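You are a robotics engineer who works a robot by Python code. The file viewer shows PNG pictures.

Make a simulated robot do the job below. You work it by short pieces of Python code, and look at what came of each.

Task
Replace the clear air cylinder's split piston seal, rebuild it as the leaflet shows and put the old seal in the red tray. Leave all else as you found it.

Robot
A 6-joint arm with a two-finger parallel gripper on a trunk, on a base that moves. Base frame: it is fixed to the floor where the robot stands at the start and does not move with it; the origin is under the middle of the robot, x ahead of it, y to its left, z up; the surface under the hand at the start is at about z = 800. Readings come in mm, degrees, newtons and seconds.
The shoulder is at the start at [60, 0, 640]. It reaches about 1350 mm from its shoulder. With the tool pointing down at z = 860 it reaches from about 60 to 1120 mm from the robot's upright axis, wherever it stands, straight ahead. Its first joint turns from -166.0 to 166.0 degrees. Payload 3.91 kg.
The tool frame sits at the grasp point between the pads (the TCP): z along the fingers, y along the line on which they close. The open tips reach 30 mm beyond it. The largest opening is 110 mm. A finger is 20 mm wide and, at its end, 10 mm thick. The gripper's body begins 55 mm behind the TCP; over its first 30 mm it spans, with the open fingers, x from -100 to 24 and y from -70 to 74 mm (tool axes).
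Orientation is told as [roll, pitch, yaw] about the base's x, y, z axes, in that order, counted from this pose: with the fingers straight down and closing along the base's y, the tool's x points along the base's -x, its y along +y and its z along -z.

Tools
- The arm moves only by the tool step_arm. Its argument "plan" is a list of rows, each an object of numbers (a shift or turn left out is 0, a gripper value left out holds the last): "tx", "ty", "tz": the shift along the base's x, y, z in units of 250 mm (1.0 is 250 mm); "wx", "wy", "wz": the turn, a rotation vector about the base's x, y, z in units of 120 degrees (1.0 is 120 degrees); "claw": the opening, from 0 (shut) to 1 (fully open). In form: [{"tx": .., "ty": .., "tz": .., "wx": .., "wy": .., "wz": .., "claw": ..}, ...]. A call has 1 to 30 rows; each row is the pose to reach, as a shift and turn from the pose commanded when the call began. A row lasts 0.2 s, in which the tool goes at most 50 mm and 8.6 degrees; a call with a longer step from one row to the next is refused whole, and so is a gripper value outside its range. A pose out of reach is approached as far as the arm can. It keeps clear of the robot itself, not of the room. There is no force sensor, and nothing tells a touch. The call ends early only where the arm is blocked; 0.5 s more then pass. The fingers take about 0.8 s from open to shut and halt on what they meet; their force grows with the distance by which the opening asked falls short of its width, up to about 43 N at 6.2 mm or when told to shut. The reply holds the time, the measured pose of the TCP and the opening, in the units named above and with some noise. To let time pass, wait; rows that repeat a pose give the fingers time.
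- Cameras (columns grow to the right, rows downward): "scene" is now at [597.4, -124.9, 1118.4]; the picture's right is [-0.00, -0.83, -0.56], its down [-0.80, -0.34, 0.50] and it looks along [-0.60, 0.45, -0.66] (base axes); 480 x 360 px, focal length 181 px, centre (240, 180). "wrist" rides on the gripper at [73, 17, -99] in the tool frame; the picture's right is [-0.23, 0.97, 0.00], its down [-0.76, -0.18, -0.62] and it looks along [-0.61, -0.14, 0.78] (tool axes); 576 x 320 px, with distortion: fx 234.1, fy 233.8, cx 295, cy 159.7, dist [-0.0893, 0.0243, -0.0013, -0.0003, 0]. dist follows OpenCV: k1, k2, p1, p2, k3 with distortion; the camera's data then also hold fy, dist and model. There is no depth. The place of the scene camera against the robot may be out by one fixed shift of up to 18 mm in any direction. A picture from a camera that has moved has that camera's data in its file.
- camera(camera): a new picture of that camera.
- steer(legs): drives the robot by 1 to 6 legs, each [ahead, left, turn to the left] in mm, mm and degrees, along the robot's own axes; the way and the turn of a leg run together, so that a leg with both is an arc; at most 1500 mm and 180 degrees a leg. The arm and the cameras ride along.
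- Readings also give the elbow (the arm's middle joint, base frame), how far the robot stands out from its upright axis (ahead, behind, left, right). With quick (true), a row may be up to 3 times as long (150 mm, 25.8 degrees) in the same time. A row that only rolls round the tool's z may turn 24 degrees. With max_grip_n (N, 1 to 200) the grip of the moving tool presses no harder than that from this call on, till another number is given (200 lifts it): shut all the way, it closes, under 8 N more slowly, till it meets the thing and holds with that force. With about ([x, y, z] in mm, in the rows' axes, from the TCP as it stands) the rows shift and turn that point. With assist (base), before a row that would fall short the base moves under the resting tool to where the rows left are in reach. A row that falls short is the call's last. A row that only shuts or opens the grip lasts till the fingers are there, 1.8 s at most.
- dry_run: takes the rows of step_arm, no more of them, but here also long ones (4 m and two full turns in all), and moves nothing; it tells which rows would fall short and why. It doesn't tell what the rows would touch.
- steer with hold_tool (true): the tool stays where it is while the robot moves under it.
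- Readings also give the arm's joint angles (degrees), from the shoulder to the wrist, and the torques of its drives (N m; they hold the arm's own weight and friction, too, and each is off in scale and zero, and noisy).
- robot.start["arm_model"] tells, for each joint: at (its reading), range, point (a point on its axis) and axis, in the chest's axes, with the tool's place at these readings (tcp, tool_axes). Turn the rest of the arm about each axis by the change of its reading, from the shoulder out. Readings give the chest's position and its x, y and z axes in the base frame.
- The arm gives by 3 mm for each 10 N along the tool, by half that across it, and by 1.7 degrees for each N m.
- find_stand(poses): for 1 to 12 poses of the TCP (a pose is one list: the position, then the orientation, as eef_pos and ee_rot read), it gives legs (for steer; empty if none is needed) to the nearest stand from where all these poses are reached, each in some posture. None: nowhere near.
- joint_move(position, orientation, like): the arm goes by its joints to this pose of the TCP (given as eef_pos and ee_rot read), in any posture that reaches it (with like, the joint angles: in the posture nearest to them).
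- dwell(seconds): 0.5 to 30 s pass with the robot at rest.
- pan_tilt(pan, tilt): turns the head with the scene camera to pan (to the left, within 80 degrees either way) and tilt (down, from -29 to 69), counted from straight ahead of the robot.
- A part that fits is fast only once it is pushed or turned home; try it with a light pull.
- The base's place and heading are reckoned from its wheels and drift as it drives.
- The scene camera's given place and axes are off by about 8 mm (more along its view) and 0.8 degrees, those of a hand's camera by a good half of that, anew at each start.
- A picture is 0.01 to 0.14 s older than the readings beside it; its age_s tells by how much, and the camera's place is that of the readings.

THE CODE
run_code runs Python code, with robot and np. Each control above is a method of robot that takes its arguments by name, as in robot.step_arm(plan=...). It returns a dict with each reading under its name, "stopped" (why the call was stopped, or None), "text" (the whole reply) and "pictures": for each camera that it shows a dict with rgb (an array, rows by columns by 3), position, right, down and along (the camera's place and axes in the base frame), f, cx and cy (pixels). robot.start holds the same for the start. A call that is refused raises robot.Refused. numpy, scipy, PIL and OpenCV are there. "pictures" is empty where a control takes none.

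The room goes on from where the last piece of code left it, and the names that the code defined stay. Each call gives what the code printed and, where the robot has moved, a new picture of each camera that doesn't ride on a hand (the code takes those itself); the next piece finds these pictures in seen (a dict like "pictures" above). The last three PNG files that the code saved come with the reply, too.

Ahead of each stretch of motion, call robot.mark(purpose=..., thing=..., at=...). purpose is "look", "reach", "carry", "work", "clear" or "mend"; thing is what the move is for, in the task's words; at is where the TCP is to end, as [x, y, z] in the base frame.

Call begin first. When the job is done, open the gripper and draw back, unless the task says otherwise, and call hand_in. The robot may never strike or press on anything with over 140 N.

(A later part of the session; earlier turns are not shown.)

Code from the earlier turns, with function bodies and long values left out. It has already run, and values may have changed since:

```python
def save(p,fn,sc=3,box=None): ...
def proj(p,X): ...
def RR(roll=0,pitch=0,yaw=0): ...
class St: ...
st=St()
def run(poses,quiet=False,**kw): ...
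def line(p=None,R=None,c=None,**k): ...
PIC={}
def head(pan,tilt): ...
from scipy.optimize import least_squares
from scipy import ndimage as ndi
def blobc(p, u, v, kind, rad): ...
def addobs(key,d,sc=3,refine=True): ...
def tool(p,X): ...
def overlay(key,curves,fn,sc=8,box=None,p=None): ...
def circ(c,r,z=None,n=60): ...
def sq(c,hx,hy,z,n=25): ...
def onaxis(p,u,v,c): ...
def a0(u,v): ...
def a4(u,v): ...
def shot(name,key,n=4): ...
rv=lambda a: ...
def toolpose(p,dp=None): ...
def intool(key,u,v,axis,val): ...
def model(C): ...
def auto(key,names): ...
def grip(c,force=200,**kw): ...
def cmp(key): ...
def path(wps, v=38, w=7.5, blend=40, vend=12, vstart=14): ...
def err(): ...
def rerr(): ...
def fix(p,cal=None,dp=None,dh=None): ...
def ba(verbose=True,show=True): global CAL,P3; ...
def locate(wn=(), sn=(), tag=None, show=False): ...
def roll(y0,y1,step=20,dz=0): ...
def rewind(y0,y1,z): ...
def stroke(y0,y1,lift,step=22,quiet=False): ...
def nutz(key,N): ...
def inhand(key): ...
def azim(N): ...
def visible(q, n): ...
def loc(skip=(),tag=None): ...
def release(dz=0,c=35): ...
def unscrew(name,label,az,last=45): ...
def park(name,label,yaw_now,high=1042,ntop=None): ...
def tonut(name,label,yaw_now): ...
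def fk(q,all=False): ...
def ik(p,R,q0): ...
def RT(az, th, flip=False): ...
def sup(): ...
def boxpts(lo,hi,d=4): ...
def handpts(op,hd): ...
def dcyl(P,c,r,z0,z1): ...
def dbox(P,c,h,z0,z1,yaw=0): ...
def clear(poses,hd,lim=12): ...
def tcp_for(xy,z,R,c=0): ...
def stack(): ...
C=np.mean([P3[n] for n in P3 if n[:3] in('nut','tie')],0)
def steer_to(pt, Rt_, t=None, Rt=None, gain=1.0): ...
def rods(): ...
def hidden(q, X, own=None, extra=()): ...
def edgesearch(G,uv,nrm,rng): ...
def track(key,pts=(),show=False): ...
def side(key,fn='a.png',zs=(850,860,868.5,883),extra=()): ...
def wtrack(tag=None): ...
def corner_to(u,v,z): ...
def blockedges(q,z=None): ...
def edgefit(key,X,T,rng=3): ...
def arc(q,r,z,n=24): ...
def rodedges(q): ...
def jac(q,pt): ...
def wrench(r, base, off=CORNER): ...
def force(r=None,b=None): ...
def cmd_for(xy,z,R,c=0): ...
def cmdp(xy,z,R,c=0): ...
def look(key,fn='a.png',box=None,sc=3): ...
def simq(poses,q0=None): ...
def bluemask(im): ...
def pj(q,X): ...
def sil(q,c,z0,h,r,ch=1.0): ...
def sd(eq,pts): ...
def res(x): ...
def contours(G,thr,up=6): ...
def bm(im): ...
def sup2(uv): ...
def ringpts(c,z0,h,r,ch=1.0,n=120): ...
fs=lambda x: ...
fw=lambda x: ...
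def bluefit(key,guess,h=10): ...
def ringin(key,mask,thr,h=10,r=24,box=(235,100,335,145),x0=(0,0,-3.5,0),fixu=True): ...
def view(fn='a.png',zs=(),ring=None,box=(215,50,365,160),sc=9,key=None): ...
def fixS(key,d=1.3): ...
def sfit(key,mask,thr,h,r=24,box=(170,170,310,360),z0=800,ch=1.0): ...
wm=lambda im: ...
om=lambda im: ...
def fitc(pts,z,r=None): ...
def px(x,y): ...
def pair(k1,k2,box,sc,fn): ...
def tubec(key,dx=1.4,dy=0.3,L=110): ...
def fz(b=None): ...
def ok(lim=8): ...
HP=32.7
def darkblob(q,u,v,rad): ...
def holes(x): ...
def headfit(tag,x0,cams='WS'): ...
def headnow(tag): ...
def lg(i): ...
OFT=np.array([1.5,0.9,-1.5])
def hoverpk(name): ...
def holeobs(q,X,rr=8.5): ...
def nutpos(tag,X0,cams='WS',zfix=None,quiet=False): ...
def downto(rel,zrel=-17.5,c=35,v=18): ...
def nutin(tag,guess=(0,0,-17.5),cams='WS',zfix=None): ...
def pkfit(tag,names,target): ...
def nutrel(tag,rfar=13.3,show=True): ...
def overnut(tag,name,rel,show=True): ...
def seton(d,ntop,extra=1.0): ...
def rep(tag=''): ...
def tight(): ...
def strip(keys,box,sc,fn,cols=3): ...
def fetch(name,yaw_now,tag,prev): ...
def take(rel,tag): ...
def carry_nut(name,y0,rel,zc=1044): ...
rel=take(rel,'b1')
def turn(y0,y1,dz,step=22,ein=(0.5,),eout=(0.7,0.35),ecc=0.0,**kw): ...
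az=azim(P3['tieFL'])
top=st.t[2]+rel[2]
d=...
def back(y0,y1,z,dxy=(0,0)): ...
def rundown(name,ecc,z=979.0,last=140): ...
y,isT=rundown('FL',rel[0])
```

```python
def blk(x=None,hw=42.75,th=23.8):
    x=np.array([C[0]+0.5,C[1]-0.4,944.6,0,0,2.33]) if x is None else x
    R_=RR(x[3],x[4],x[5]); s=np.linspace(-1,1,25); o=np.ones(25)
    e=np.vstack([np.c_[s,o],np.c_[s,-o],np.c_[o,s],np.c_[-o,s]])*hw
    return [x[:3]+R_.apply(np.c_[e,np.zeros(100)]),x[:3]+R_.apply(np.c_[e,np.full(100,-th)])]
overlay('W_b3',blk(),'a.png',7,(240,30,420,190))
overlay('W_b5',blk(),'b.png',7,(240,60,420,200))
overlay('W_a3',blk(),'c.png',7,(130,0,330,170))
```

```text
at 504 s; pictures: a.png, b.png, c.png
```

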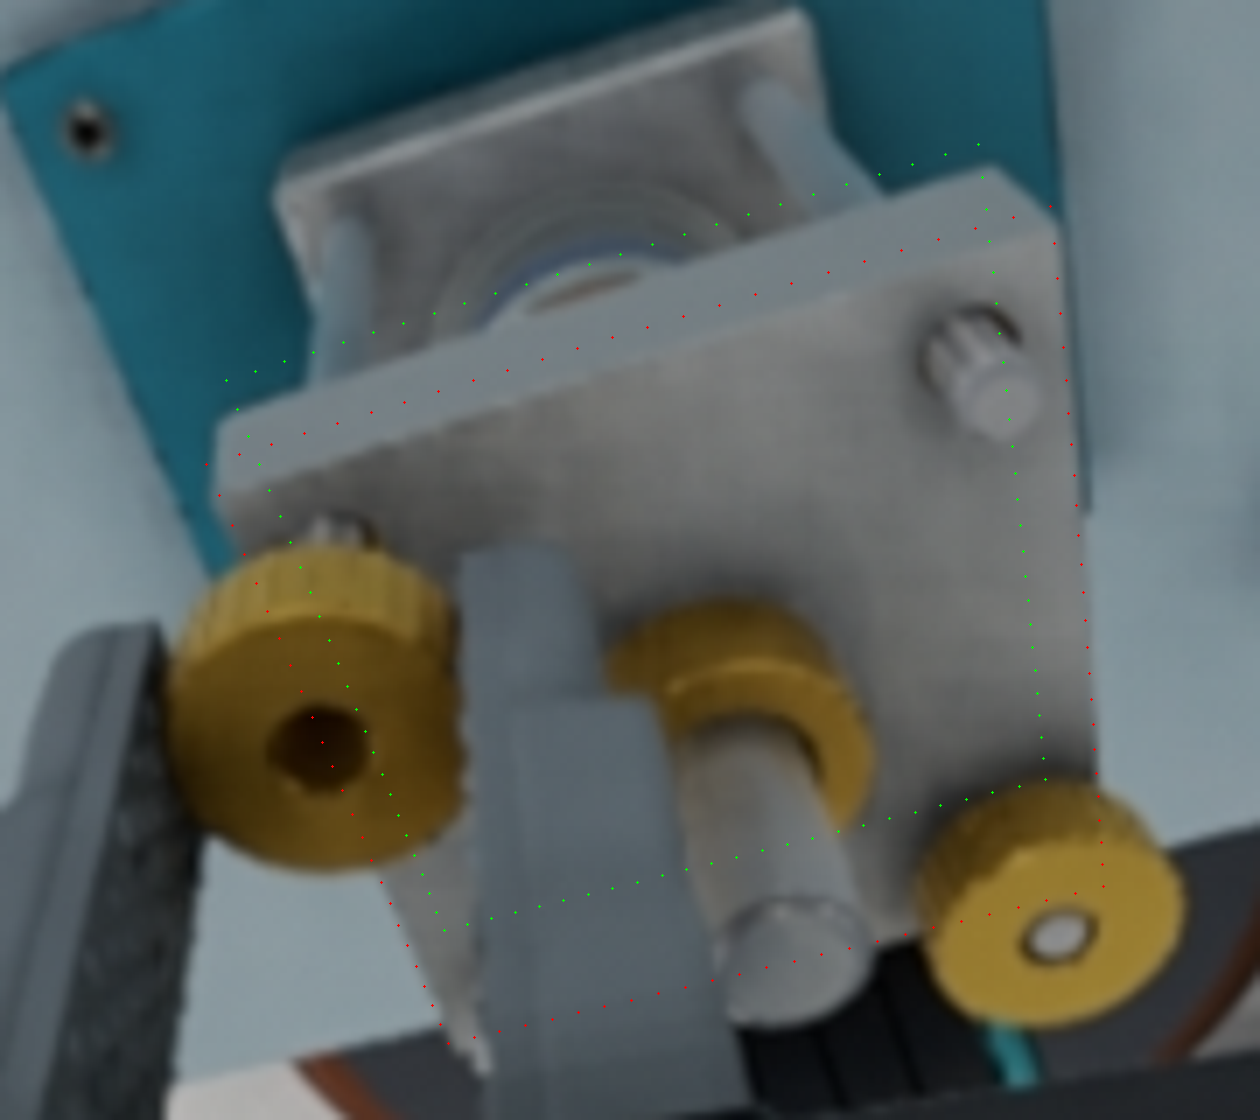

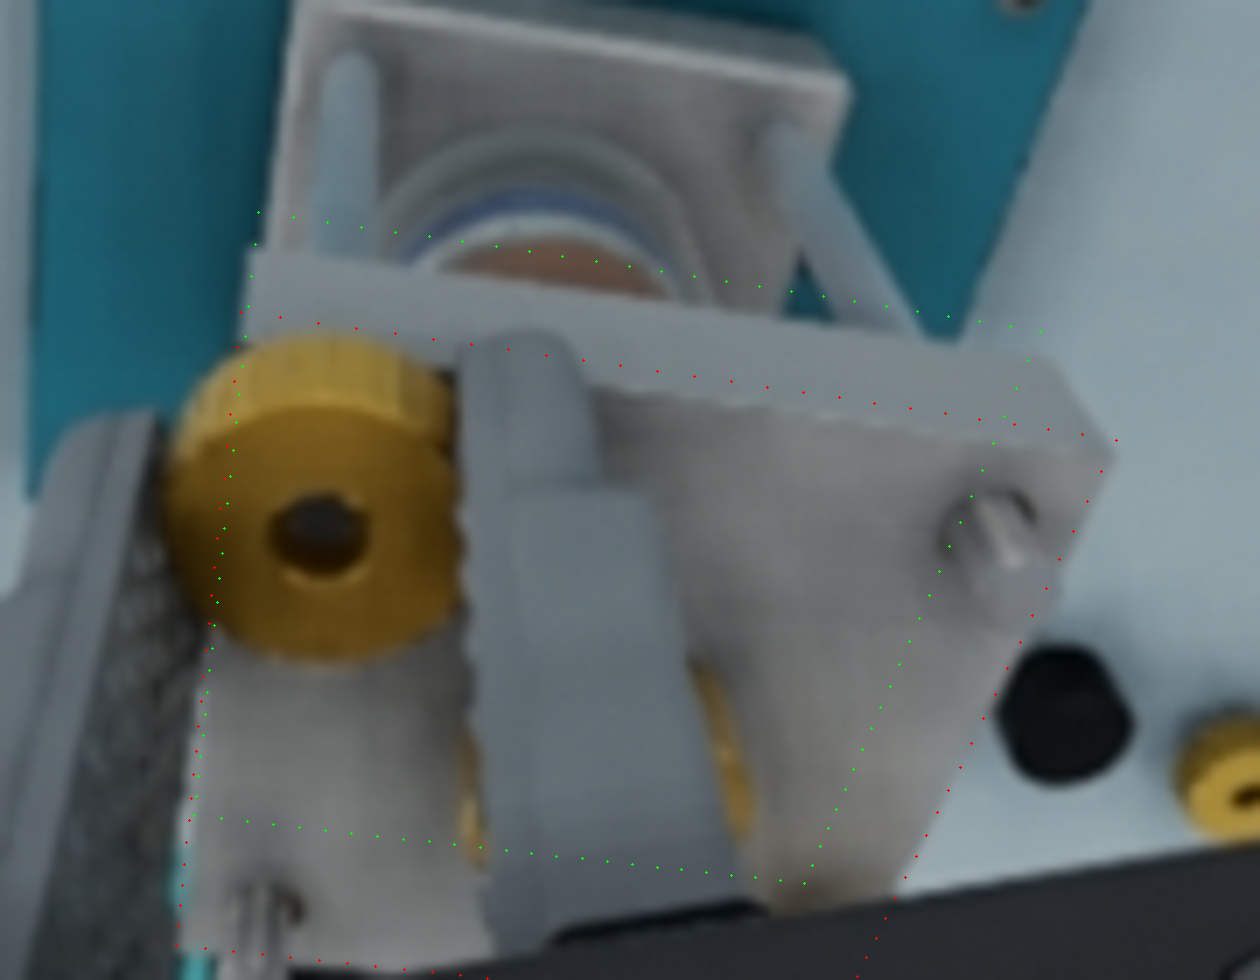

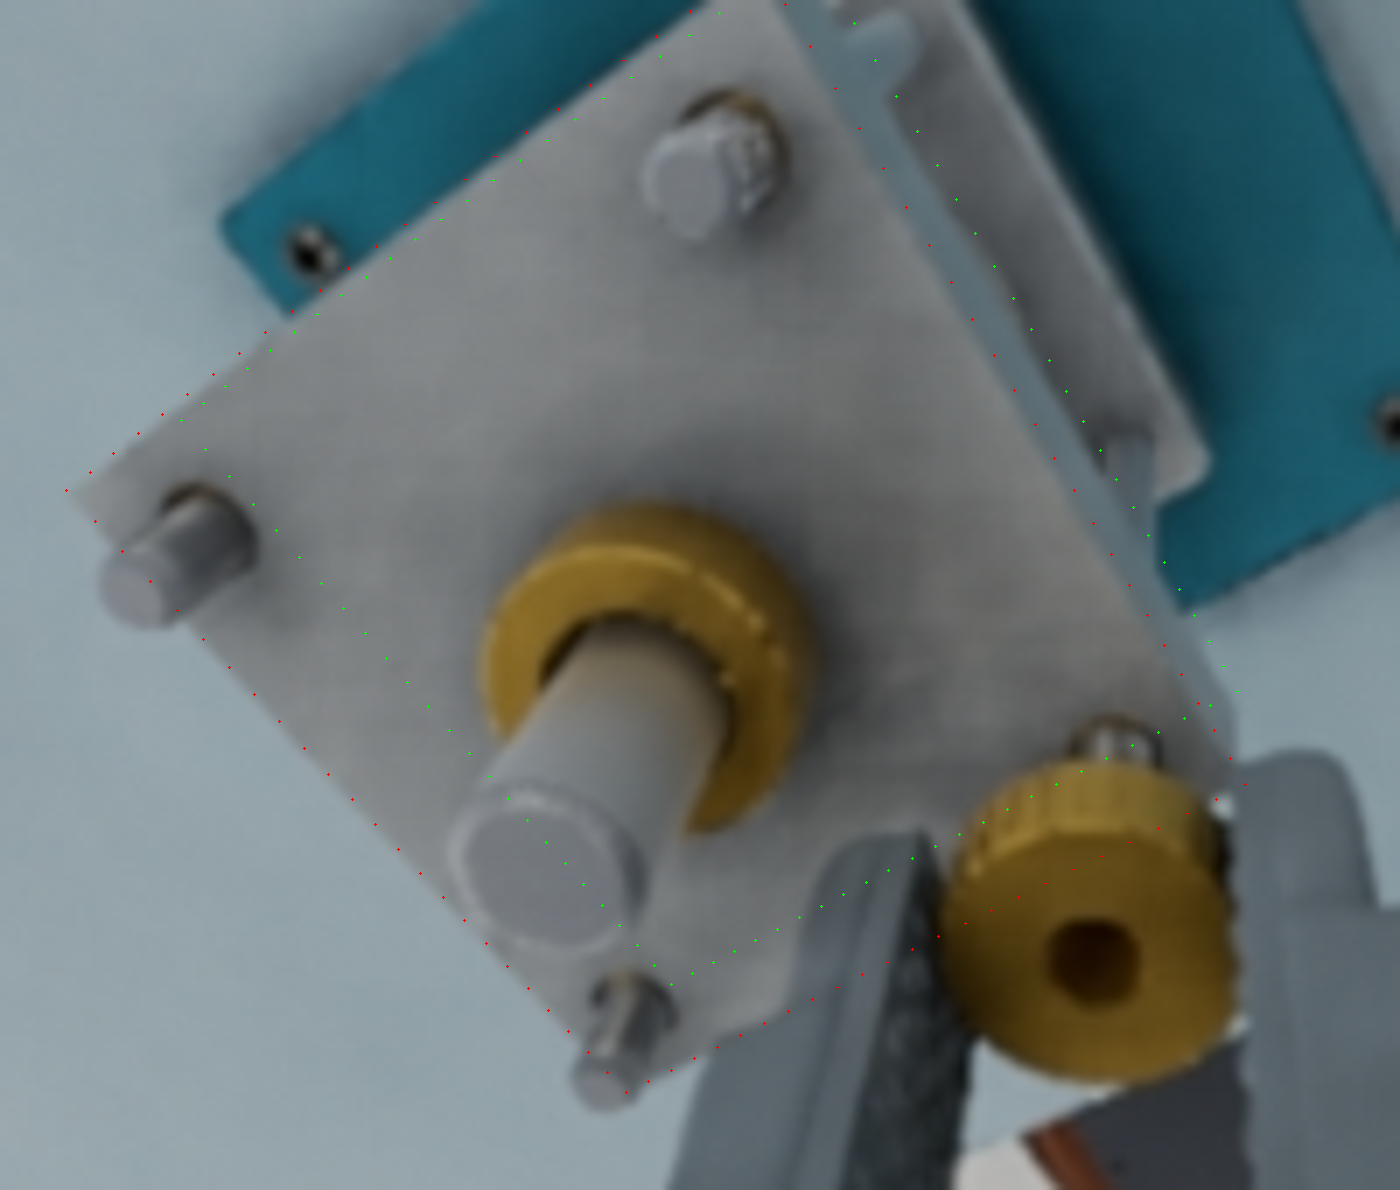

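```python
def occl(q,key,X,nuts):
    # hidden by nuts, piston rod, gland or fingers/body (sampled along the ray)
    t,Rt=toolpose(PIC[key]); op=PIC[key]['open']; out=np.zeros(len(X),bool)
    for s in np.linspace(0.02,0.98,120):
        P=X+(q['position']-X)*s
        out|=(np.linalg.norm(P[:,:2]-C[:2],axis=1)<10.5)&(P[:,2]<994)&(P[:,2]>946)
        out|=(np.linalg.norm(P[:,:2]-C[:2],axis=1)<17)&(P[:,2]<961)&(P[:,2]>946)
        for n in ('NR','NL','FR','FL'):
            T=P3['tie'+n]; out|=(np.linalg.norm(P[:,:2]-T[:2],axis=1)<(16.5 if n in nuts else 6))&(P[:,2]<(968 if n in nuts else 963))&(P[:,2]>946)
        L=Rt.inv().apply(P-t)
        out|=(np.abs(L[:,0])<13)&(np.abs(L[:,1])<op/2+20)&(L[:,2]>-39)&(L[:,2]<60)&((L[:,2]>-33)|(np.abs(L[:,1])<16))
        out|=(L[:,0]>-28)&(L[:,0]<100)&(np.abs(L[:,1])<76)&(L[:,2]>52)
    return out
def blockfit(keys,nuts,x0=None,hw=42.6,show=None,prior=0.05):
    x0=np.array([C[0]+0.3,C[1]-0.3,944.5,0,0,2.33]) if x0 is None else np.array(x0); x=x0.copy()
    s=np.linspace(-0.9,0.9,28); o=np.ones(28); z=0*o
    E=np.vstack([np.c_[s,o,z],np.c_[s,-o,z],np.c_[o,s,z],np.c_[-o,s,z]])*hw
    T=np.vstack([np.c_[o,z,z]]*2+[np.c_[z,o,z]]*2)
    W_=lambda x,P:x[:3]+RR(x[3],x[4],x[5]).apply(P)
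    for rng in(5,3,2):
        obs=[]
        for k in keys:
            q=fix(PIC[k]); G=[ndi.gaussian_filter(q['rgb'][...,c].astype(float),0.6) for c in range(3)]
            X=W_(x,E); uv=proj(q,X); tg=proj(q,W_(x,E+T))-uv; tg/=np.linalg.norm(tg,axis=1)[:,None]; nr=np.c_[-tg[:,1],tg[:,0]]
            dep=(X-q['position'])@q['along']; H,Wd=G[0].shape
            m=(dep>10)&(uv[:,0]>12)&(uv[:,0]<Wd-12)&(uv[:,1]>12)&(uv[:,1]<H-12)&~occl(q,k,X,nuts)
            for i in np.where(m)[0]:
                R_=rng*max(1,q['f']/dep[i]/1.5); ts=np.arange(-R_,R_+.01,0.25); P=uv[i]+ts[:,None]*nr[i]
                pr=np.array([np.mean([ndi.map_coordinates(g,[P[:,1]+a*tg[i,1],P[:,0]+a*tg[i,0]],order=1) for a in(-1.5,0,1.5)],0) for g in G])
                gr=np.linalg.norm(ndi.gaussian_filter1d(pr,2,axis=1,order=1,mode='nearest'),axis=0); j=np.argmax(gr)
                if 0<j<len(ts)-1 and gr[j]>0.7: obs.append((k,q,i,P[j],nr[i],dep[i]/q['f']))
        grp={}
        for ob in obs: grp.setdefault(ob[0],[]).append(ob)
        def f(x):
            r=[]
            for k,L in grp.items():
                uv=proj(L[0][1],W_(x,E[[l[2] for l in L]])); r.append(((uv-np.array([l[3] for l in L]))*np.array([l[4] for l in L])).sum(1)*np.array([l[5] for l in L]))
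            return np.r_[np.concatenate(r),(x-x0)*prior]
        o_=least_squares(f,x,loss='cauchy',f_scale=0.3); x=o_.x
    zz={n:round(float(W_(x,np.array([[a*HP,b*HP,0]]))[0,2]),2) for n,a,b in(('NR',-1,-1),('NL',-1,1),('FR',1,-1),('FL',1,1))}
    print('dxy',(x[:2]-C[:2]).round(2),'z',x[2].round(2),'rpy',x[3:].round(2),zz,'n',{k:len(v) for k,v in grp.items()},'med',np.median(np.abs(o_.fun)).round(2))
    return x
xa=blockfit(['W_a3','S_a3','W_a4','S_a4','W_a5','S_a5'],['NR'])
xa2=blockfit(['W_a62','S_a62','W_a63','S_a63'],['NR'])
xa3=blockfit(['W_a7','S_a7'],['NR'])
xb=blockfit(['W_b3','S_b3','W_b4','S_b4'],['NR','FL'])
xb2=blockfit(['W_b5','S_b5','W_b6','S_b6'],['NR','FL'])
x00=blockfit(['W_11','S_11','W_13','S_13'],['NR','FL','NL','FR'])
```

```text
dxy [ 0.78 -0.07] z 944.49 rpy [-0.3   0.15  2.34] {'NR': 944.75, 'NL': 944.41, 'FR': 944.58, 'FL': 944.23} n {'W_a3': 53, 'S_a3': 39, 'W_a4': 56, 'S_a4': 31, 'W_a5': 46, 'S_a5': 14} med 0.16
dxy [0.61 0.08] z 945.08 rpy [-0.19 -0.23  2.33] {'NR': 945.06, 'NL': 944.85, 'FR': 945.32, 'FL': 945.11} n {'W_a62': 45, 'S_a62': 14, 'W_a63': 46, 'S_a63': 14} med 0.05
dxy [ 0.5  -0.29] z 945.53 rpy [ 0.46 -0.83  2.26] {'NR': 944.8, 'NL': 945.32, 'FR': 945.75, 'FL': 946.27} n {'W_a7': 45, 'S_a7': 14} med 0.05
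dxy [-0.55 -0.47] z 945.94 rpy [ 0.1  -3.23  2.62] {'NR': 944.05, 'NL': 944.15, 'FR': 947.73, 'FL': 947.84} n {'W_b3': 42, 'S_b3': 55, 'W_b4': 40, 'S_b4': 34} med 0.19
dxy [-0.29  0.5 ] z 945.41 rpy [-1.2  -1.42  2.46] {'NR': 945.28, 'NL': 943.91, 'FR': 946.9, 'FL': 945.53} n {'W_b5': 19, 'S_b5': 22, 'W_b6': 11, 'S_b6': 24} med 0.07
dxy [ 0.35 -0.2 ] z 944.87 rpy [-0.17  0.22  2.49] {'NR': 945.09, 'NL': 944.9, 'FR': 944.83, 'FL': 944.64} n {'W_11': 24, 'S_11': 4, 'W_13': 30, 'S_13': 15} med 0.07
at 504 s; pictures: none, as the robot has not moved
```

```python
def tipdepth(key,name,show=False):
    q=fix(PIC[key]); im=q['rgb'].astype(float); T=P3['tie'+name]
    Yl=((im[...,0]+im[...,1])/2-im[...,2])/(im.sum(-1)+20)   # brass-ness
    N=np.r_[T[:2],962.5]; uv=proj(q,N)[0]
    y,x=np.mgrid[:im.shape[0],:im.shape[1]]
    d=np.hypot(x-uv[0],y-uv[1]); lo=np.percentile(Yl[d<6],8); hi=np.median(Yl[(d>10)&(d<14)])
    Bc=im[...,2]-im[...,0]*np.median((im[...,2]/im[...,0])[(d>10)&(d<14)])
    w=np.clip(Bc/np.percentile(Bc[d<7],92),0,1)*(d<9); w[w<0.15]=0
    c=np.array([(w*x).sum(),(w*y).sum()])/w.sum()
    # profiles along the picture's direction of height
    up=proj(q,N+[0,0,1])[0]-uv; k=np.linalg.norm(up); up/=k; sd=np.array([-up[1],up[0]])
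    ts=np.arange(-36,30,0.1)
    prof=lambda G,ws:np.mean([ndi.map_coordinates(G,[c[1]+ts*up[1]+a*sd[1],c[0]+ts*up[0]+a*sd[0]],order=3) for a in ws],0)
    def cross(p,a,b):
        m=(ts>a)&(ts<b); g=np.abs(np.gradient(ndi.gaussian_filter1d(p,4)))*m; g=np.clip(g-0.5*g.max(),0,None); return (g*ts).sum()/g.sum()
    pb=prof(Bc,(-1,0,1)); py=prof(Bc,(-2,-1,0,1,2))
    tipfar=cross(pb,1,9); near=cross(py,-34,-24); far=cross(py,14,24)
    return dict(tipfar=round(tipfar,2),near=round(near,2),far=round(far,2),m=round(far-tipfar,2),m2=round((far+near)/2-tipfar,2),k=round(k,2),area=round(w.sum(),1))
for k in('W_11','W_13','W_17','W_20','W_a4','W_a5','W_a62','W_a63','W_a7','W_k0','W_k5'): print(k,PIC[k]['rot'][2],tipdepth(k,'NR'))
print()
for k,q in PIC.items():
    if 'rot' in q and q['cam']=='wrist' and np.hypot(q['eef'][0]-494.7,q['eef'][1]-77.6)<4 and q['eef'][2]<990: print(k,q['rot'][2],q['open'],tipdepth(k,'FL'))
```

```text
code159:7: RuntimeWarning: divide by zero encountered in divide
  Bc=im[...,2]-im[...,0]*np.median((im[...,2]/im[...,0])[(d>10)&(d<14)])
W_11 -162.0 {'tipfar': np.float64(4.38), 'near': np.float64(-28.37), 'far': np.float64(20.44), 'm': np.float64(16.06), 'm2': np.float64(-8.35), 'k': np.float64(0.91), 'area': np.float64(68.3)}
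W_13 162.1 {'tipfar': np.float64(4.46), 'near': np.float64(-30.97), 'far': np.float64(19.03), 'm': np.float64(14.58), 'm2': np.float64(-10.42), 'k': np.float64(0.9), 'area': np.float64(66.1)}
W_17 162.1 {'tipfar': np.float64(4.16), 'near': np.float64(-31.09), 'far': np.float64(19.29), 'm': np.float64(15.13), 'm2': np.float64(-10.06), 'k': np.float64(0.88), 'area': np.float64(64.9)}
W_20 162.2 {'tipfar': np.float64(3.47), 'near': np.float64(-30.77), 'far': np.float64(20.39), 'm': np.float64(16.93), 'm2': np.float64(-8.66), 'k': np.float64(0.88), 'area': np.float64(53.6)}
W_a4 166.4 {'tipfar': np.float64(3.36), 'near': np.float64(-28.25), 'far': np.float64(20.89), 'm': np.float64(17.52), 'm2': np.float64(-7.04), 'k': np.float64(0.88), 'area': np.float64(52.0)}
W_a5 -163.9 {'tipfar': np.float64(4.79), 'near': np.float64(-26.67), 'far': np.float64(20.33), 'm': np.float64(15.55), 'm2': np.float64(-7.95), 'k': np.float64(0.87), 'area': np.float64(59.3)}
W_a62 -163.6 {'tipfar': np.float64(4.73), 'near': np.float64(-27.47), 'far': np.float64(20.05), 'm': np.float64(15.32), 'm2': np.float64(-8.44), 'k': np.float64(0.9), 'area': np.float64(66.8)}
W_a63 -163.9 {'tipfar': np.float64(4.41), 'near': np.float64(-28.45), 'far': np.float64(19.14), 'm': np.float64(14.73), 'm2': np.float64(-9.07), 'k': np.float64(0.9), 'area': np.float64(68.6)}
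W_a7 -163.7 {'tipfar': np.float64(4.57), 'near': np.float64(-28.2), 'far': np.float64(17.96), 'm': np.float64(13.39), 'm2': np.float64(-9.69), 'k': np.float64(0.89), 'area': np.float64(70.6)}
W_k0 -103.7 {'tipfar': np.float64(4.22), 'near': np.float64(-29.04), 'far': np.float64(20.05), 'm': np.float64(15.83), 'm2': np.float64(-8.71), 'k': np.float64(0.89), 'area': np.float64(68.1)}
W_k5 -143.0 {'tipfar': np.float64(4.36), 'near': np.float64(-27.93), 'far': np.float64(19.34), 'm': np.float64(14.99), 'm2': np.float64(-8.65), 'k': np.float64(0.9), 'area': np.float64(70.8)}

W_27 -155.0 34.6 {'tipfar': np.float64(4.46), 'near': np.float64(-27.91), 'far': np.float64(18.57), 'm': np.float64(14.11), 'm2': np.float64(-9.13), 'k': np.float64(0.91), 'area': np.float64(69.8)}
code159:7: RuntimeWarning: invalid value encountered in divide
  Bc=im[...,2]-im[...,0]*np.median((im[...,2]/im[...,0])[(d>10)&(d<14)])
W_38 55.0 26.9 {'tipfar': np.float64(3.23), 'near': np.float64(-25.8), 'far': np.float64(20.78), 'm': np.float64(17.55), 'm2': np.float64(-5.74), 'k': np.float64(0.87), 'area': np.float64(54.7)}
W_39 176.1 26.9 {'tipfar': np.float64(3.89), 'near': np.float64(-24.57), 'far': np.float64(14.93), 'm': np.float64(11.03), 'm2': np.float64(-8.72), 'k': np.float64(0.82), 'area': np.float64(79.5)}
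W_b4 176.9 26.5 {'tipfar': np.float64(4.38), 'near': np.float64(-24.59), 'far': np.float64(22.47), 'm': np.float64(18.09), 'm2': np.float64(-5.44), 'k': np.float64(0.87), 'area': np.float64(67.8)}
W_b5 -156.4 26.4 {'tipfar': np.float64(6.3), 'near': np.float64(-26.51), 'far': np.float64(20.11), 'm': np.float64(13.81), 'm2': np.float64(-9.5), 'k': np.float64(0.89), 'area': np.float64(77.4)}
W_b6 -133.3 26.8 {'tipfar': np.float64(5.57), 'near': np.float64(-27.1), 'far': np.float64(19.77), 'm': np.float64(14.2), 'm2': np.float64(-9.24), 'k': np.float64(0.91), 'area': np.float64(83.7)}
at 504 s; pictures: none, as the robot has not moved
```

```python
def match(k1,k2,X,half=6,dX=(0,0,0),mask=None):
    q1,q2=fix(PIC[k1]),fix(PIC[k2]); u1=proj(q1,X)[0]; u2=proj(q2,X+np.array(dX))[0]
    A=q1['rgb'].astype(float); B=q2['rgb'].astype(float)
    yy,xx=np.mgrid[-half:half+.1:0.5,-half:half+.1:0.5]; m=np.hypot(xx,yy)<=half; xx,yy=xx[m],yy[m]
    sm=lambda I,u:np.concatenate([ndi.map_coordinates(I[...,c],[u[1]+yy,u[0]+xx],order=1) for c in range(3)])
    a=sm(A,u1); a=(a-a.mean())/a.std()
    def f(u): b=sm(B,u); return (b-b.mean())/b.std()-a
    best=min((least_squares(f,u2+np.array(s),diff_step=None,x_scale=1.0,jac='3-point') for s in((0,0),(1,1),(-1,1),(1,-1),(-1,-1))),key=lambda o:o.cost)
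    return u1,best.x,np.sqrt(2*best.cost/len(a))
def shift(k1,k2,pts,half=6,verbose=True):
    obs=[(X,)+match(k1,k2,X,half) for X in pts]; q2=fix(PIC[k2])
    o=least_squares(lambda d:np.concatenate([proj(q2,X+d)[0]-u2 for X,u1,u2,c in obs]),np.zeros(3),loss='soft_l1',f_scale=0.2)
    if verbose: print(o.x.round(2),'res',np.hypot(*o.fun.reshape(-1,2).T).round(2),'c',np.round([ob[3] for ob in obs],2))
    return o.x
Rb=RR(yaw=2.33); Cb=np.r_[C[:2],944.4]
blockpts=[Cb+Rb.apply(v) for v in([-42.6,42.6,0],[-42.6,-42.6,0],[-42.6,42.6,-22],[-42.6,-42.6,-22],[-60,0,-6],[-50,6,-6],[-14,0,14],[0,-14,14],[0,14,14],[42.6,42.6,0])]
tips=[P3['tie'+n] for n in('NL','NR','FL')]
print('block'); db=shift('W_headgrip','W_h7',blockpts)
print('tips'); dt=shift('W_headgrip','W_h7',tips[:2]+[np.r_[C[:2],990]-[7,0,0]],4)
print('tips2'); dt2=shift('W_headgrip','W_h7',tips[:2],4)
basepts=[P3['holeNR'],np.r_[C[:2],834]+Rb.apply([-42,42,0]),np.r_[C[:2],834]+Rb.apply([-42,-42,0]),np.r_[C[:2],826]+Rb.apply([-58,0,0])]
print('base'); dbb=shift('W_headgrip','W_h7',basepts+tips[:2],5)
print('block - fixed',(db-dbb).round(2),(db-dt2).round(2))
overlay('W_h7',[np.array(blockpts),np.array(tips+basepts)],'a.png',5,(170,0,400,210))
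```

```text
block
[-0.05  0.56 -0.33] res [0.26 0.14 0.13 0.69 3.58 0.24 1.13 1.12 0.07 0.23] c [0.05 0.06 0.04 0.09 0.16 0.18 0.07 0.12 0.2  0.09]
tips
[-0.05  0.46 -1.11] res [0.24 1.78 0.65] c [0.28 0.14 0.34]
tips2
[-0.67  0.27  0.31] res [0.28 0.38] c [0.28 0.14]
base
[-0.21  0.06 -0.77] res [0.28 0.12 0.11 0.2  0.32 0.38] c [0.09 0.05 0.09 0.05 0.21 0.13]
block - fixed [0.16 0.5  0.43] [ 0.62  0.3  -0.64]
at 504 s; pictures: a.png
```

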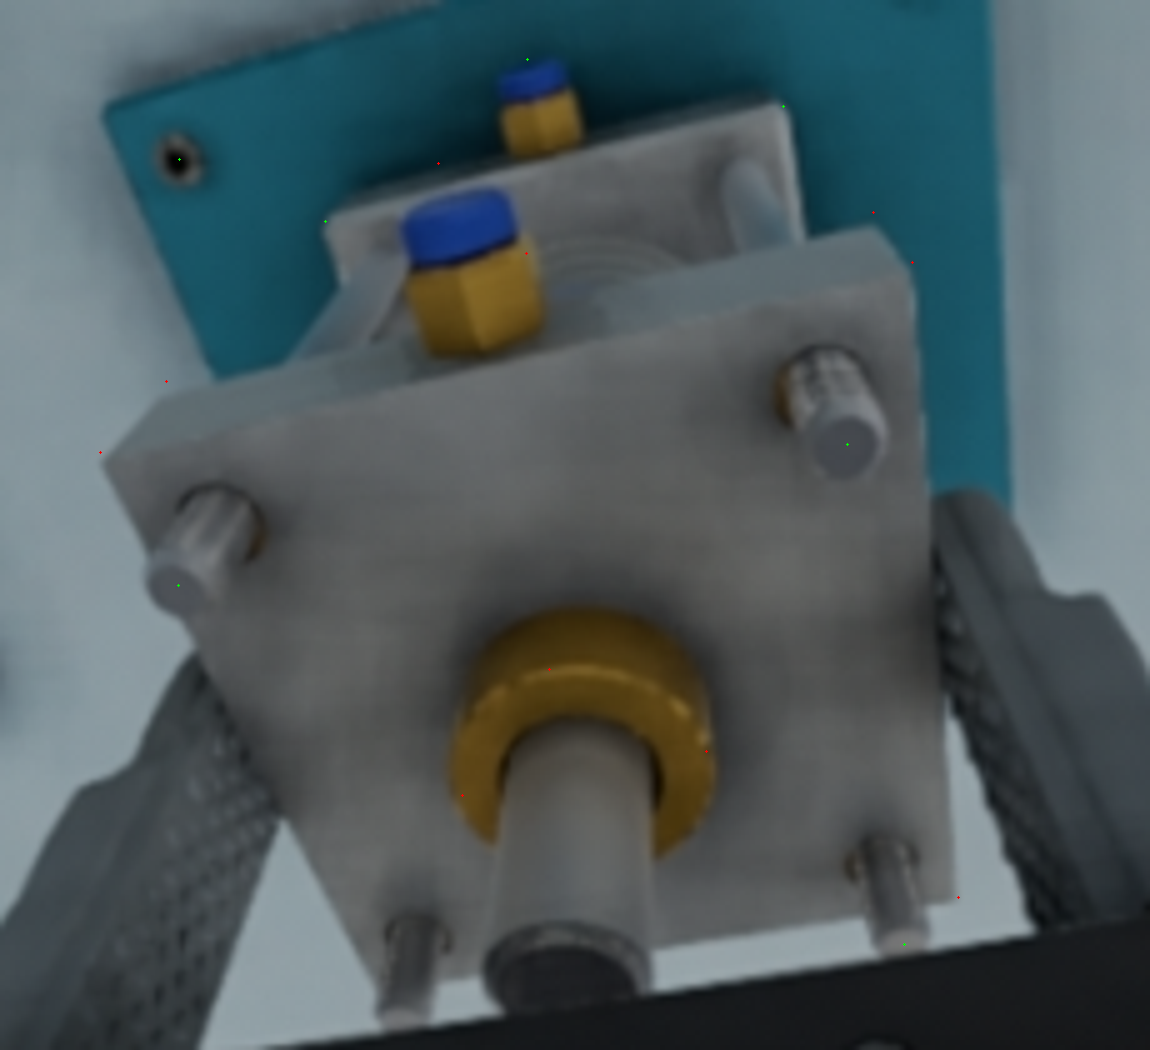

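```python
robot.mark(purpose='mend',thing='nut',at=st.p.round(1).tolist())
rep('start')
turn(y,y+16,0,ein=(),eout=()); y+=16; rep('l16')
turn(y,y+90,0.3,eout=(0.6,)); y+=90; rep('l106')
loc(tag='b7'); print(y, nutz('W_b7',P3['tieFL']))
blockfit(['W_b7','S_b7'],['NR','FL'])
save(PIC['W_b7'],'a.png',3)
```

```text
start open 26.8 pos [494.5, 78.2, 979.1] rot [-0.3, -0.2, -133.3] lag 0.7 tau7 0.53 tau4 -21.91 cmdz 978.3 None
l16 open 26.2 pos [494.4, 78.2, 979.2] rot [-0.4, 0.1, -118.6] lag -0.6 tau7 -0.13 tau4 -20.78 cmdz 978.3 None
l106 open 26.2 pos [496.2, 77.5, 980.8] rot [-0.3, 0.1, -28.5] lag -0.5 tau7 -0.09 tau4 -23.4 cmdz 978.6 None
true [495.87  76.87 981.01] [ -0.29   0.12 -28.51] dp [-0.33 -0.63  0.21] [('WnutNR', 0.2), ('WholeFL', 0.1), ('SholeFR', 0.2), ('SholeFL', 0.2)]
-28.006974742944436 [494.78  77.62 963.54]
dxy [-0.87 -1.88] z 944.44 rpy [ 0.08 -3.25  2.99] {'NR': 942.54, 'NL': 942.63, 'FR': 946.25, 'FL': 946.34} n {'W_b7': 47, 'S_b7': 16} med 0.09
at 506 s; pictures: scene, a.png
```

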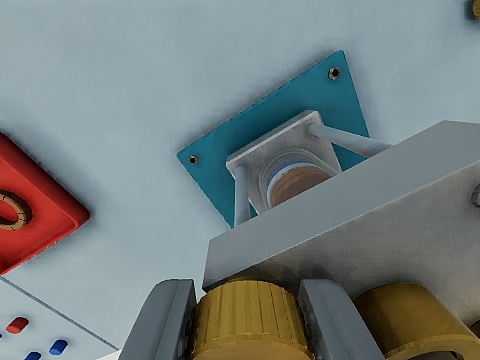

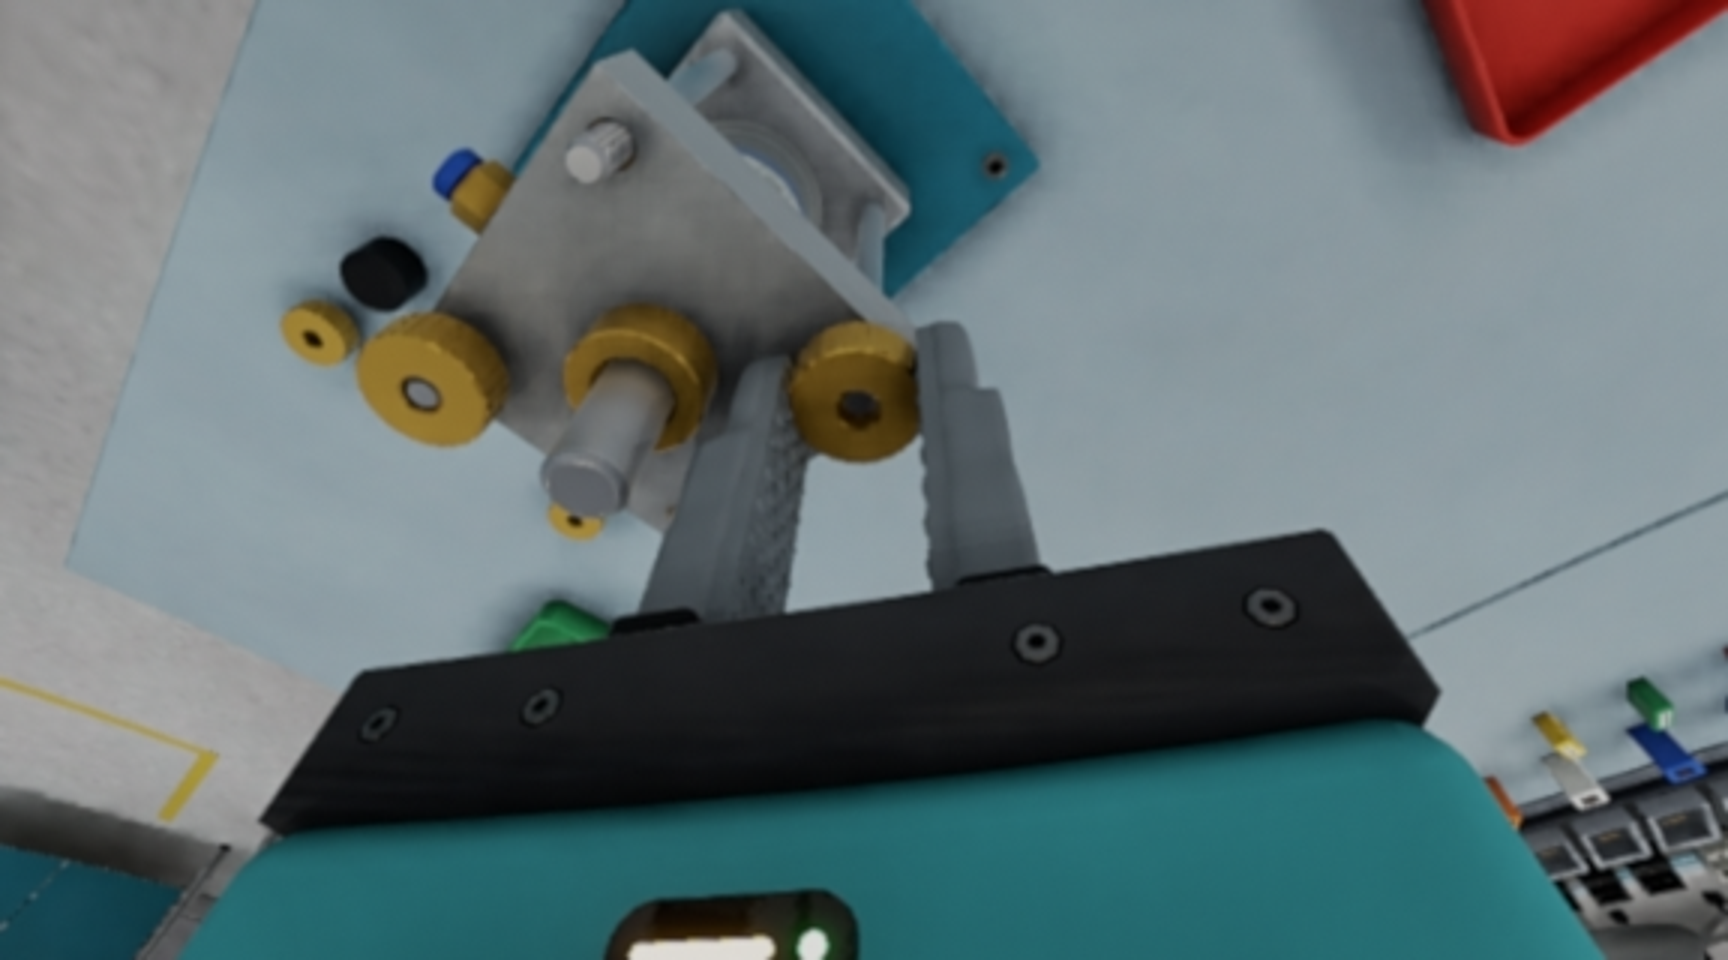

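```python
shot('scene','S_k0',2)
turn(y,y+14,0,ein=(),eout=()); y+=14; rep('l120')
shot('scene','S_k1',2)
strip(['S_k0','S_k1'],(170,260,330,360),5,'a.png',2)
```

```text
l120 open 26.8 pos [496.1, 77.9, 980.8] rot [-0.1, 0.0, -14.5] lag -0.5 tau7 -0.11 tau4 -21.91 cmdz 978.6 None
at 507 s; pictures: scene, a.png
```

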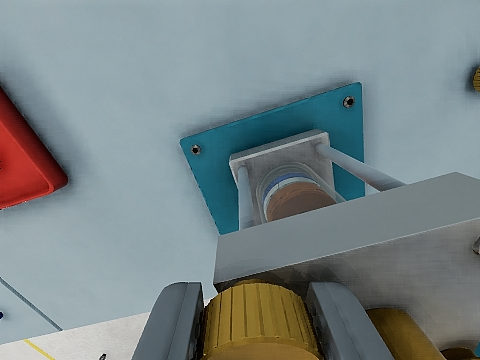

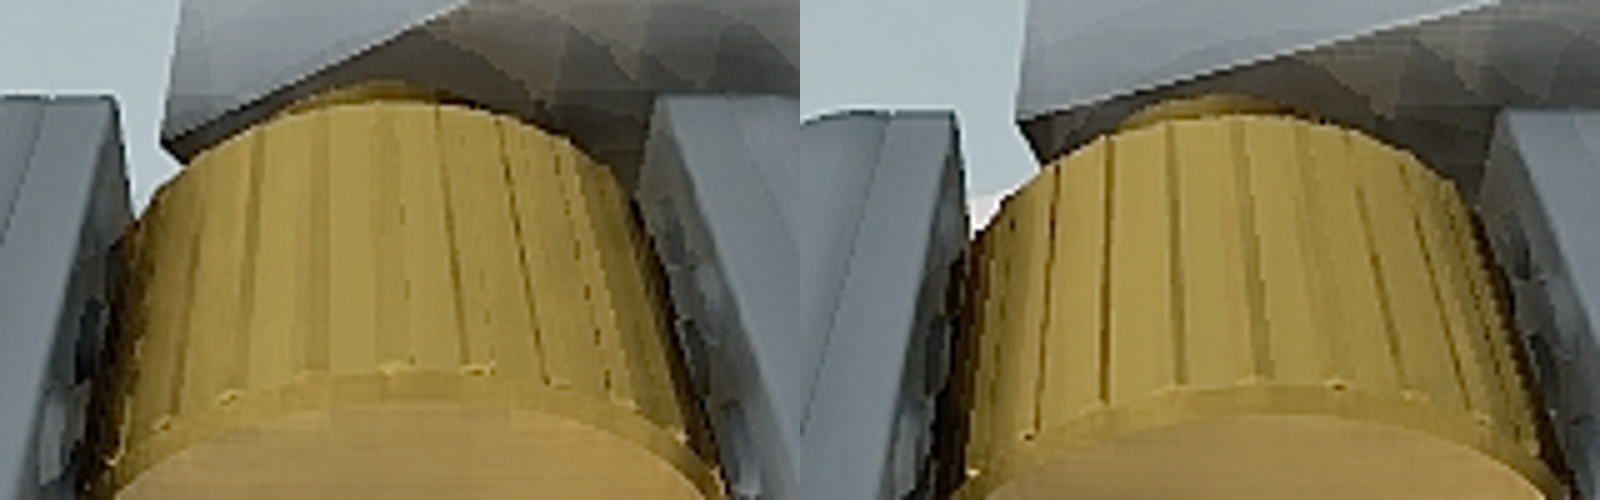

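```python
turn(y,y+175,0.3,step=23.5,ein=(0.8,),eout=(0.7,)); y+=175; rep('l295')
turn(y,y+12,0,ein=(),eout=()); y+=12; rep('l307')
loc(tag='b8'); print(y, nutz('W_b8',P3['tieFL']))
blockfit(['W_b8','S_b8'],['NR','FL']); blockfit(['W_b4','S_b4'],['NR','FL'])
strip(['S_b4','S_b8'],(0,0,480,360),2,'a.png',2)
strip(['W_b4','W_b8'],(240,60,420,200),5,'b.png',2)
```

```text
l295 open 26.4 pos [495.8, 78.3, 981.0] rot [0.1, 0.0, 160.3] lag -0.7 tau7 -0.35 tau4 -21.85 cmdz 978.9 None
l307 open 26.9 pos [495.7, 77.5, 980.4] rot [0.2, -0.1, 172.4] lag -0.6 tau7 -0.13 tau4 -21.54 cmdz 978.9 None
true [495.61  77.4  980.51] [  0.21  -0.11 172.29] dp [-0.09 -0.1   0.11] [('WholeFL', 0.2), ('SholeNL', 0.5), ('SholeFL', 0.3)]
172.99302525705556 [494.75  77.65 963.31]
dxy [4.41 3.4 ] z 958.48 rpy [2.23 1.99 2.05] {'NR': 958.34, 'NL': 960.89, 'FR': 956.07, 'FL': 958.62} n {'W_b8': 44, 'S_b8': 22} med 0.1
dxy [-4.21 -4.41] z 933.03 rpy [-2.09 -7.99  3.9 ] {'NR': 929.67, 'NL': 927.31, 'FR': 938.76, 'FL': 936.39} n {'W_b4': 44, 'S_b4': 43} med 0.08
at 510 s; pictures: scene, a.png, b.png
```

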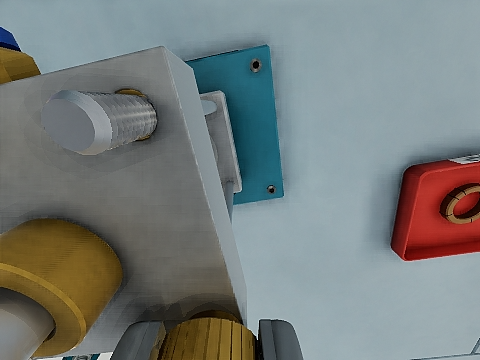

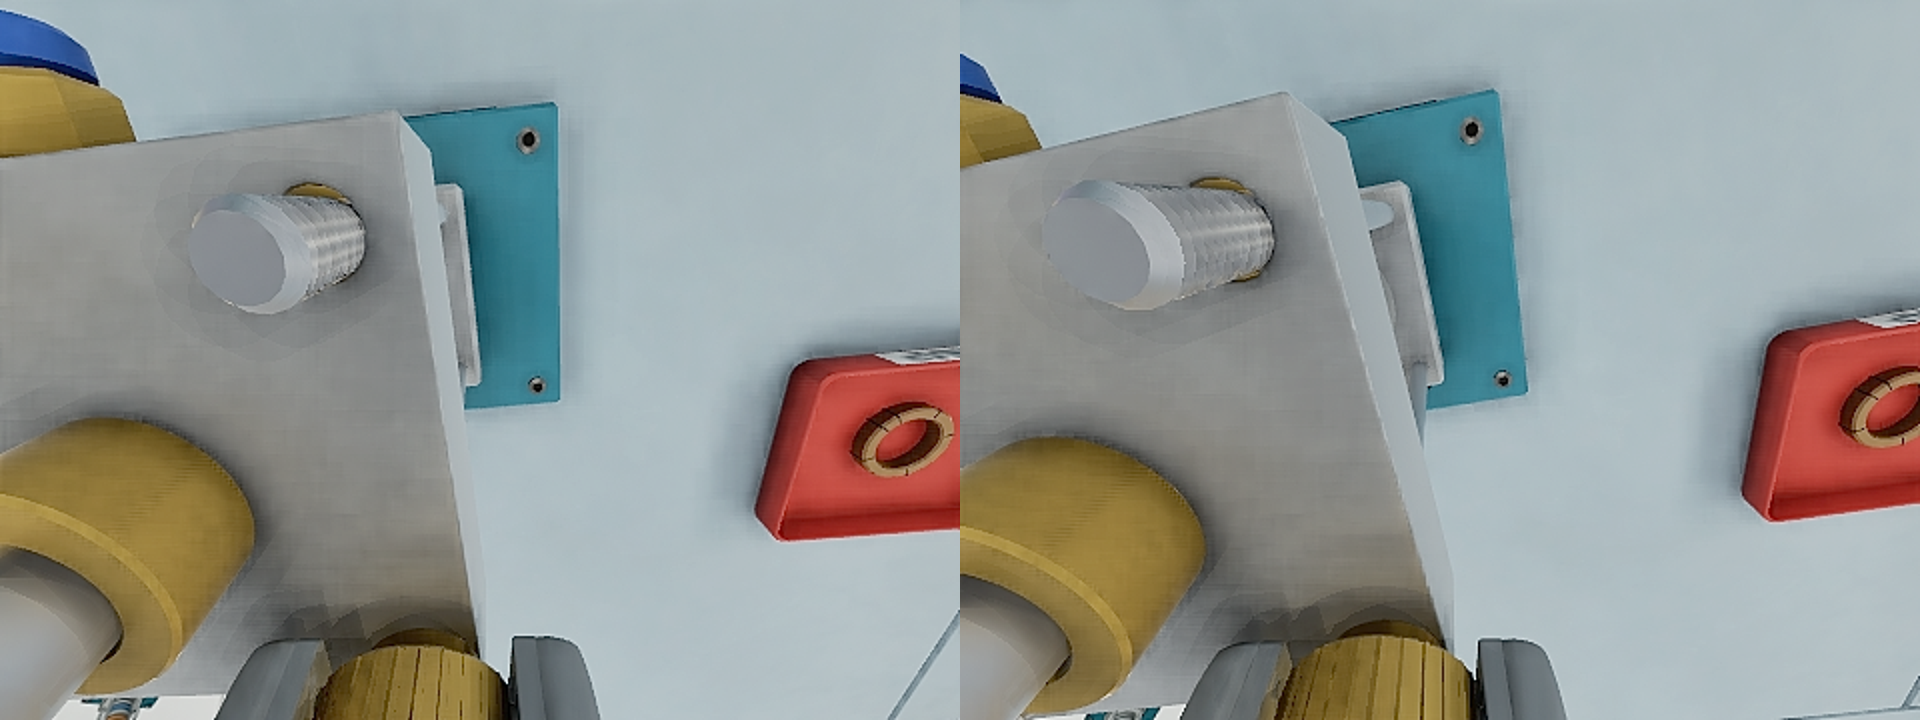

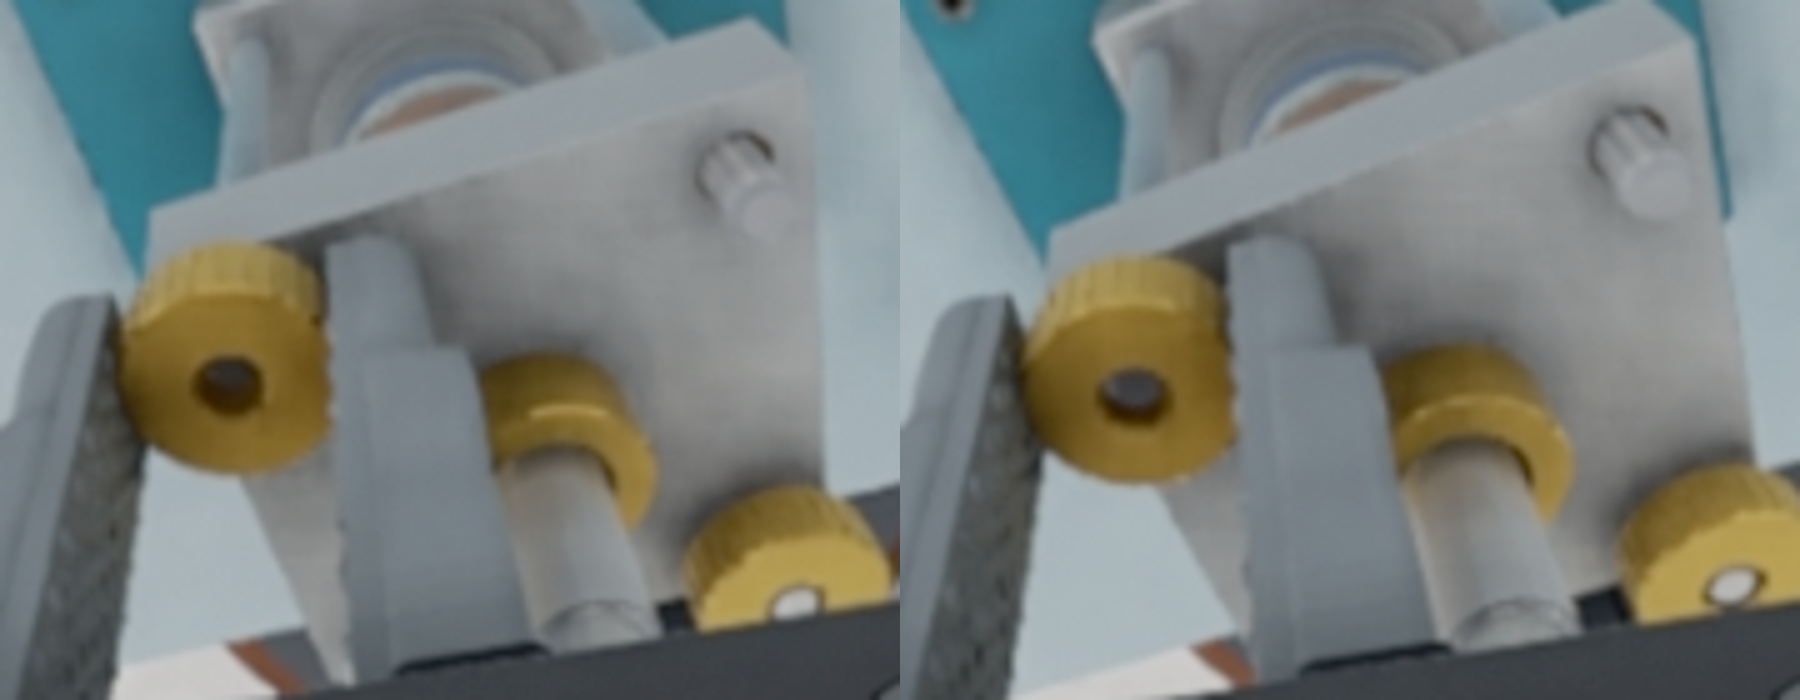

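```python
back(y,y-142,979.2); y-=142; rep('grip')
p0=st.p.copy()
try:
    r=run([(p0,RR(yaw=y+a),0) for a in(60,120,120)],quiet=True,quick=True); y+=120
except robot.Refused as ex:
    print('refused',ex)
rep('quick')
```

```text
grip open 26.4 pos [494.6, 78.1, 981.3] rot [0.2, -0.2, 30.9] lag -0.1 tau7 0.11 tau4 -21.58 cmdz 979.2 None
refused row 1 steps farther than a row can; nothing moved
quick open 26.4 pos [494.6, 78.1, 981.3] rot [0.2, -0.2, 30.9] lag -0.1 tau7 0.11 tau4 -21.58 cmdz 979.2 None
at 513 s; pictures: scene
```

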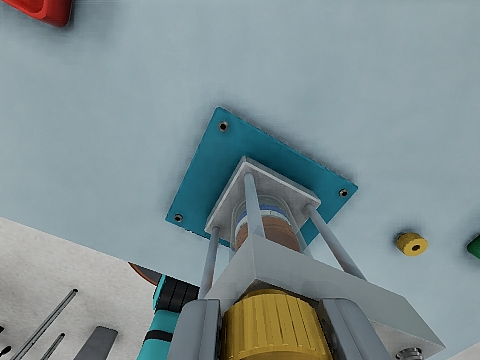

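```python
base=np.array(st.last['joint torques']); zfree=st.p[2]
run(line(p=st.p+[0,0,-11],v=4),quiet=True); ok(); rep('press1')
shot('scene','S_k0',2)
if not st.last['stopped']:
    run(line(p=st.p+[0,0,-7],v=4),quiet=True); ok(); rep('press2')
loc(tag='b9')
strip(['S_k0','S_b9'],(160,250,380,360),4,'a.png',2); save(PIC['W_b9'],'b.png',5,(170,30,400,200))
```

```text
F [  0.8  -1.6 -23.9] cmd z 968.2 read [495.3, 78.4, 980.2]
press1 open 26.3 pos [495.3, 78.4, 980.2] rot [0.2, -0.4, 31.0] lag 0.0 tau7 -0.02 tau4 -8.85 cmdz 968.2 None
   F [  2.2  -1.4 -39.1] cmd z 961.2 read [495.1, 77.7, 976.9]
press2 open 26.6 pos [495.1, 77.7, 976.9] rot [0.2, -0.5, 30.9] lag -0.1 tau7 0.2 tau4 -0.89 cmdz 961.2 None
true [494.88  77.47 977.92] [ 0.17 -0.47 30.91] dp [-0.22 -0.23  1.02] [('SholeFR', 0.2), ('SholeNL', 0.0), ('SholeFL', 0.1)]
at 515 s; pictures: scene, a.png, b.png
```

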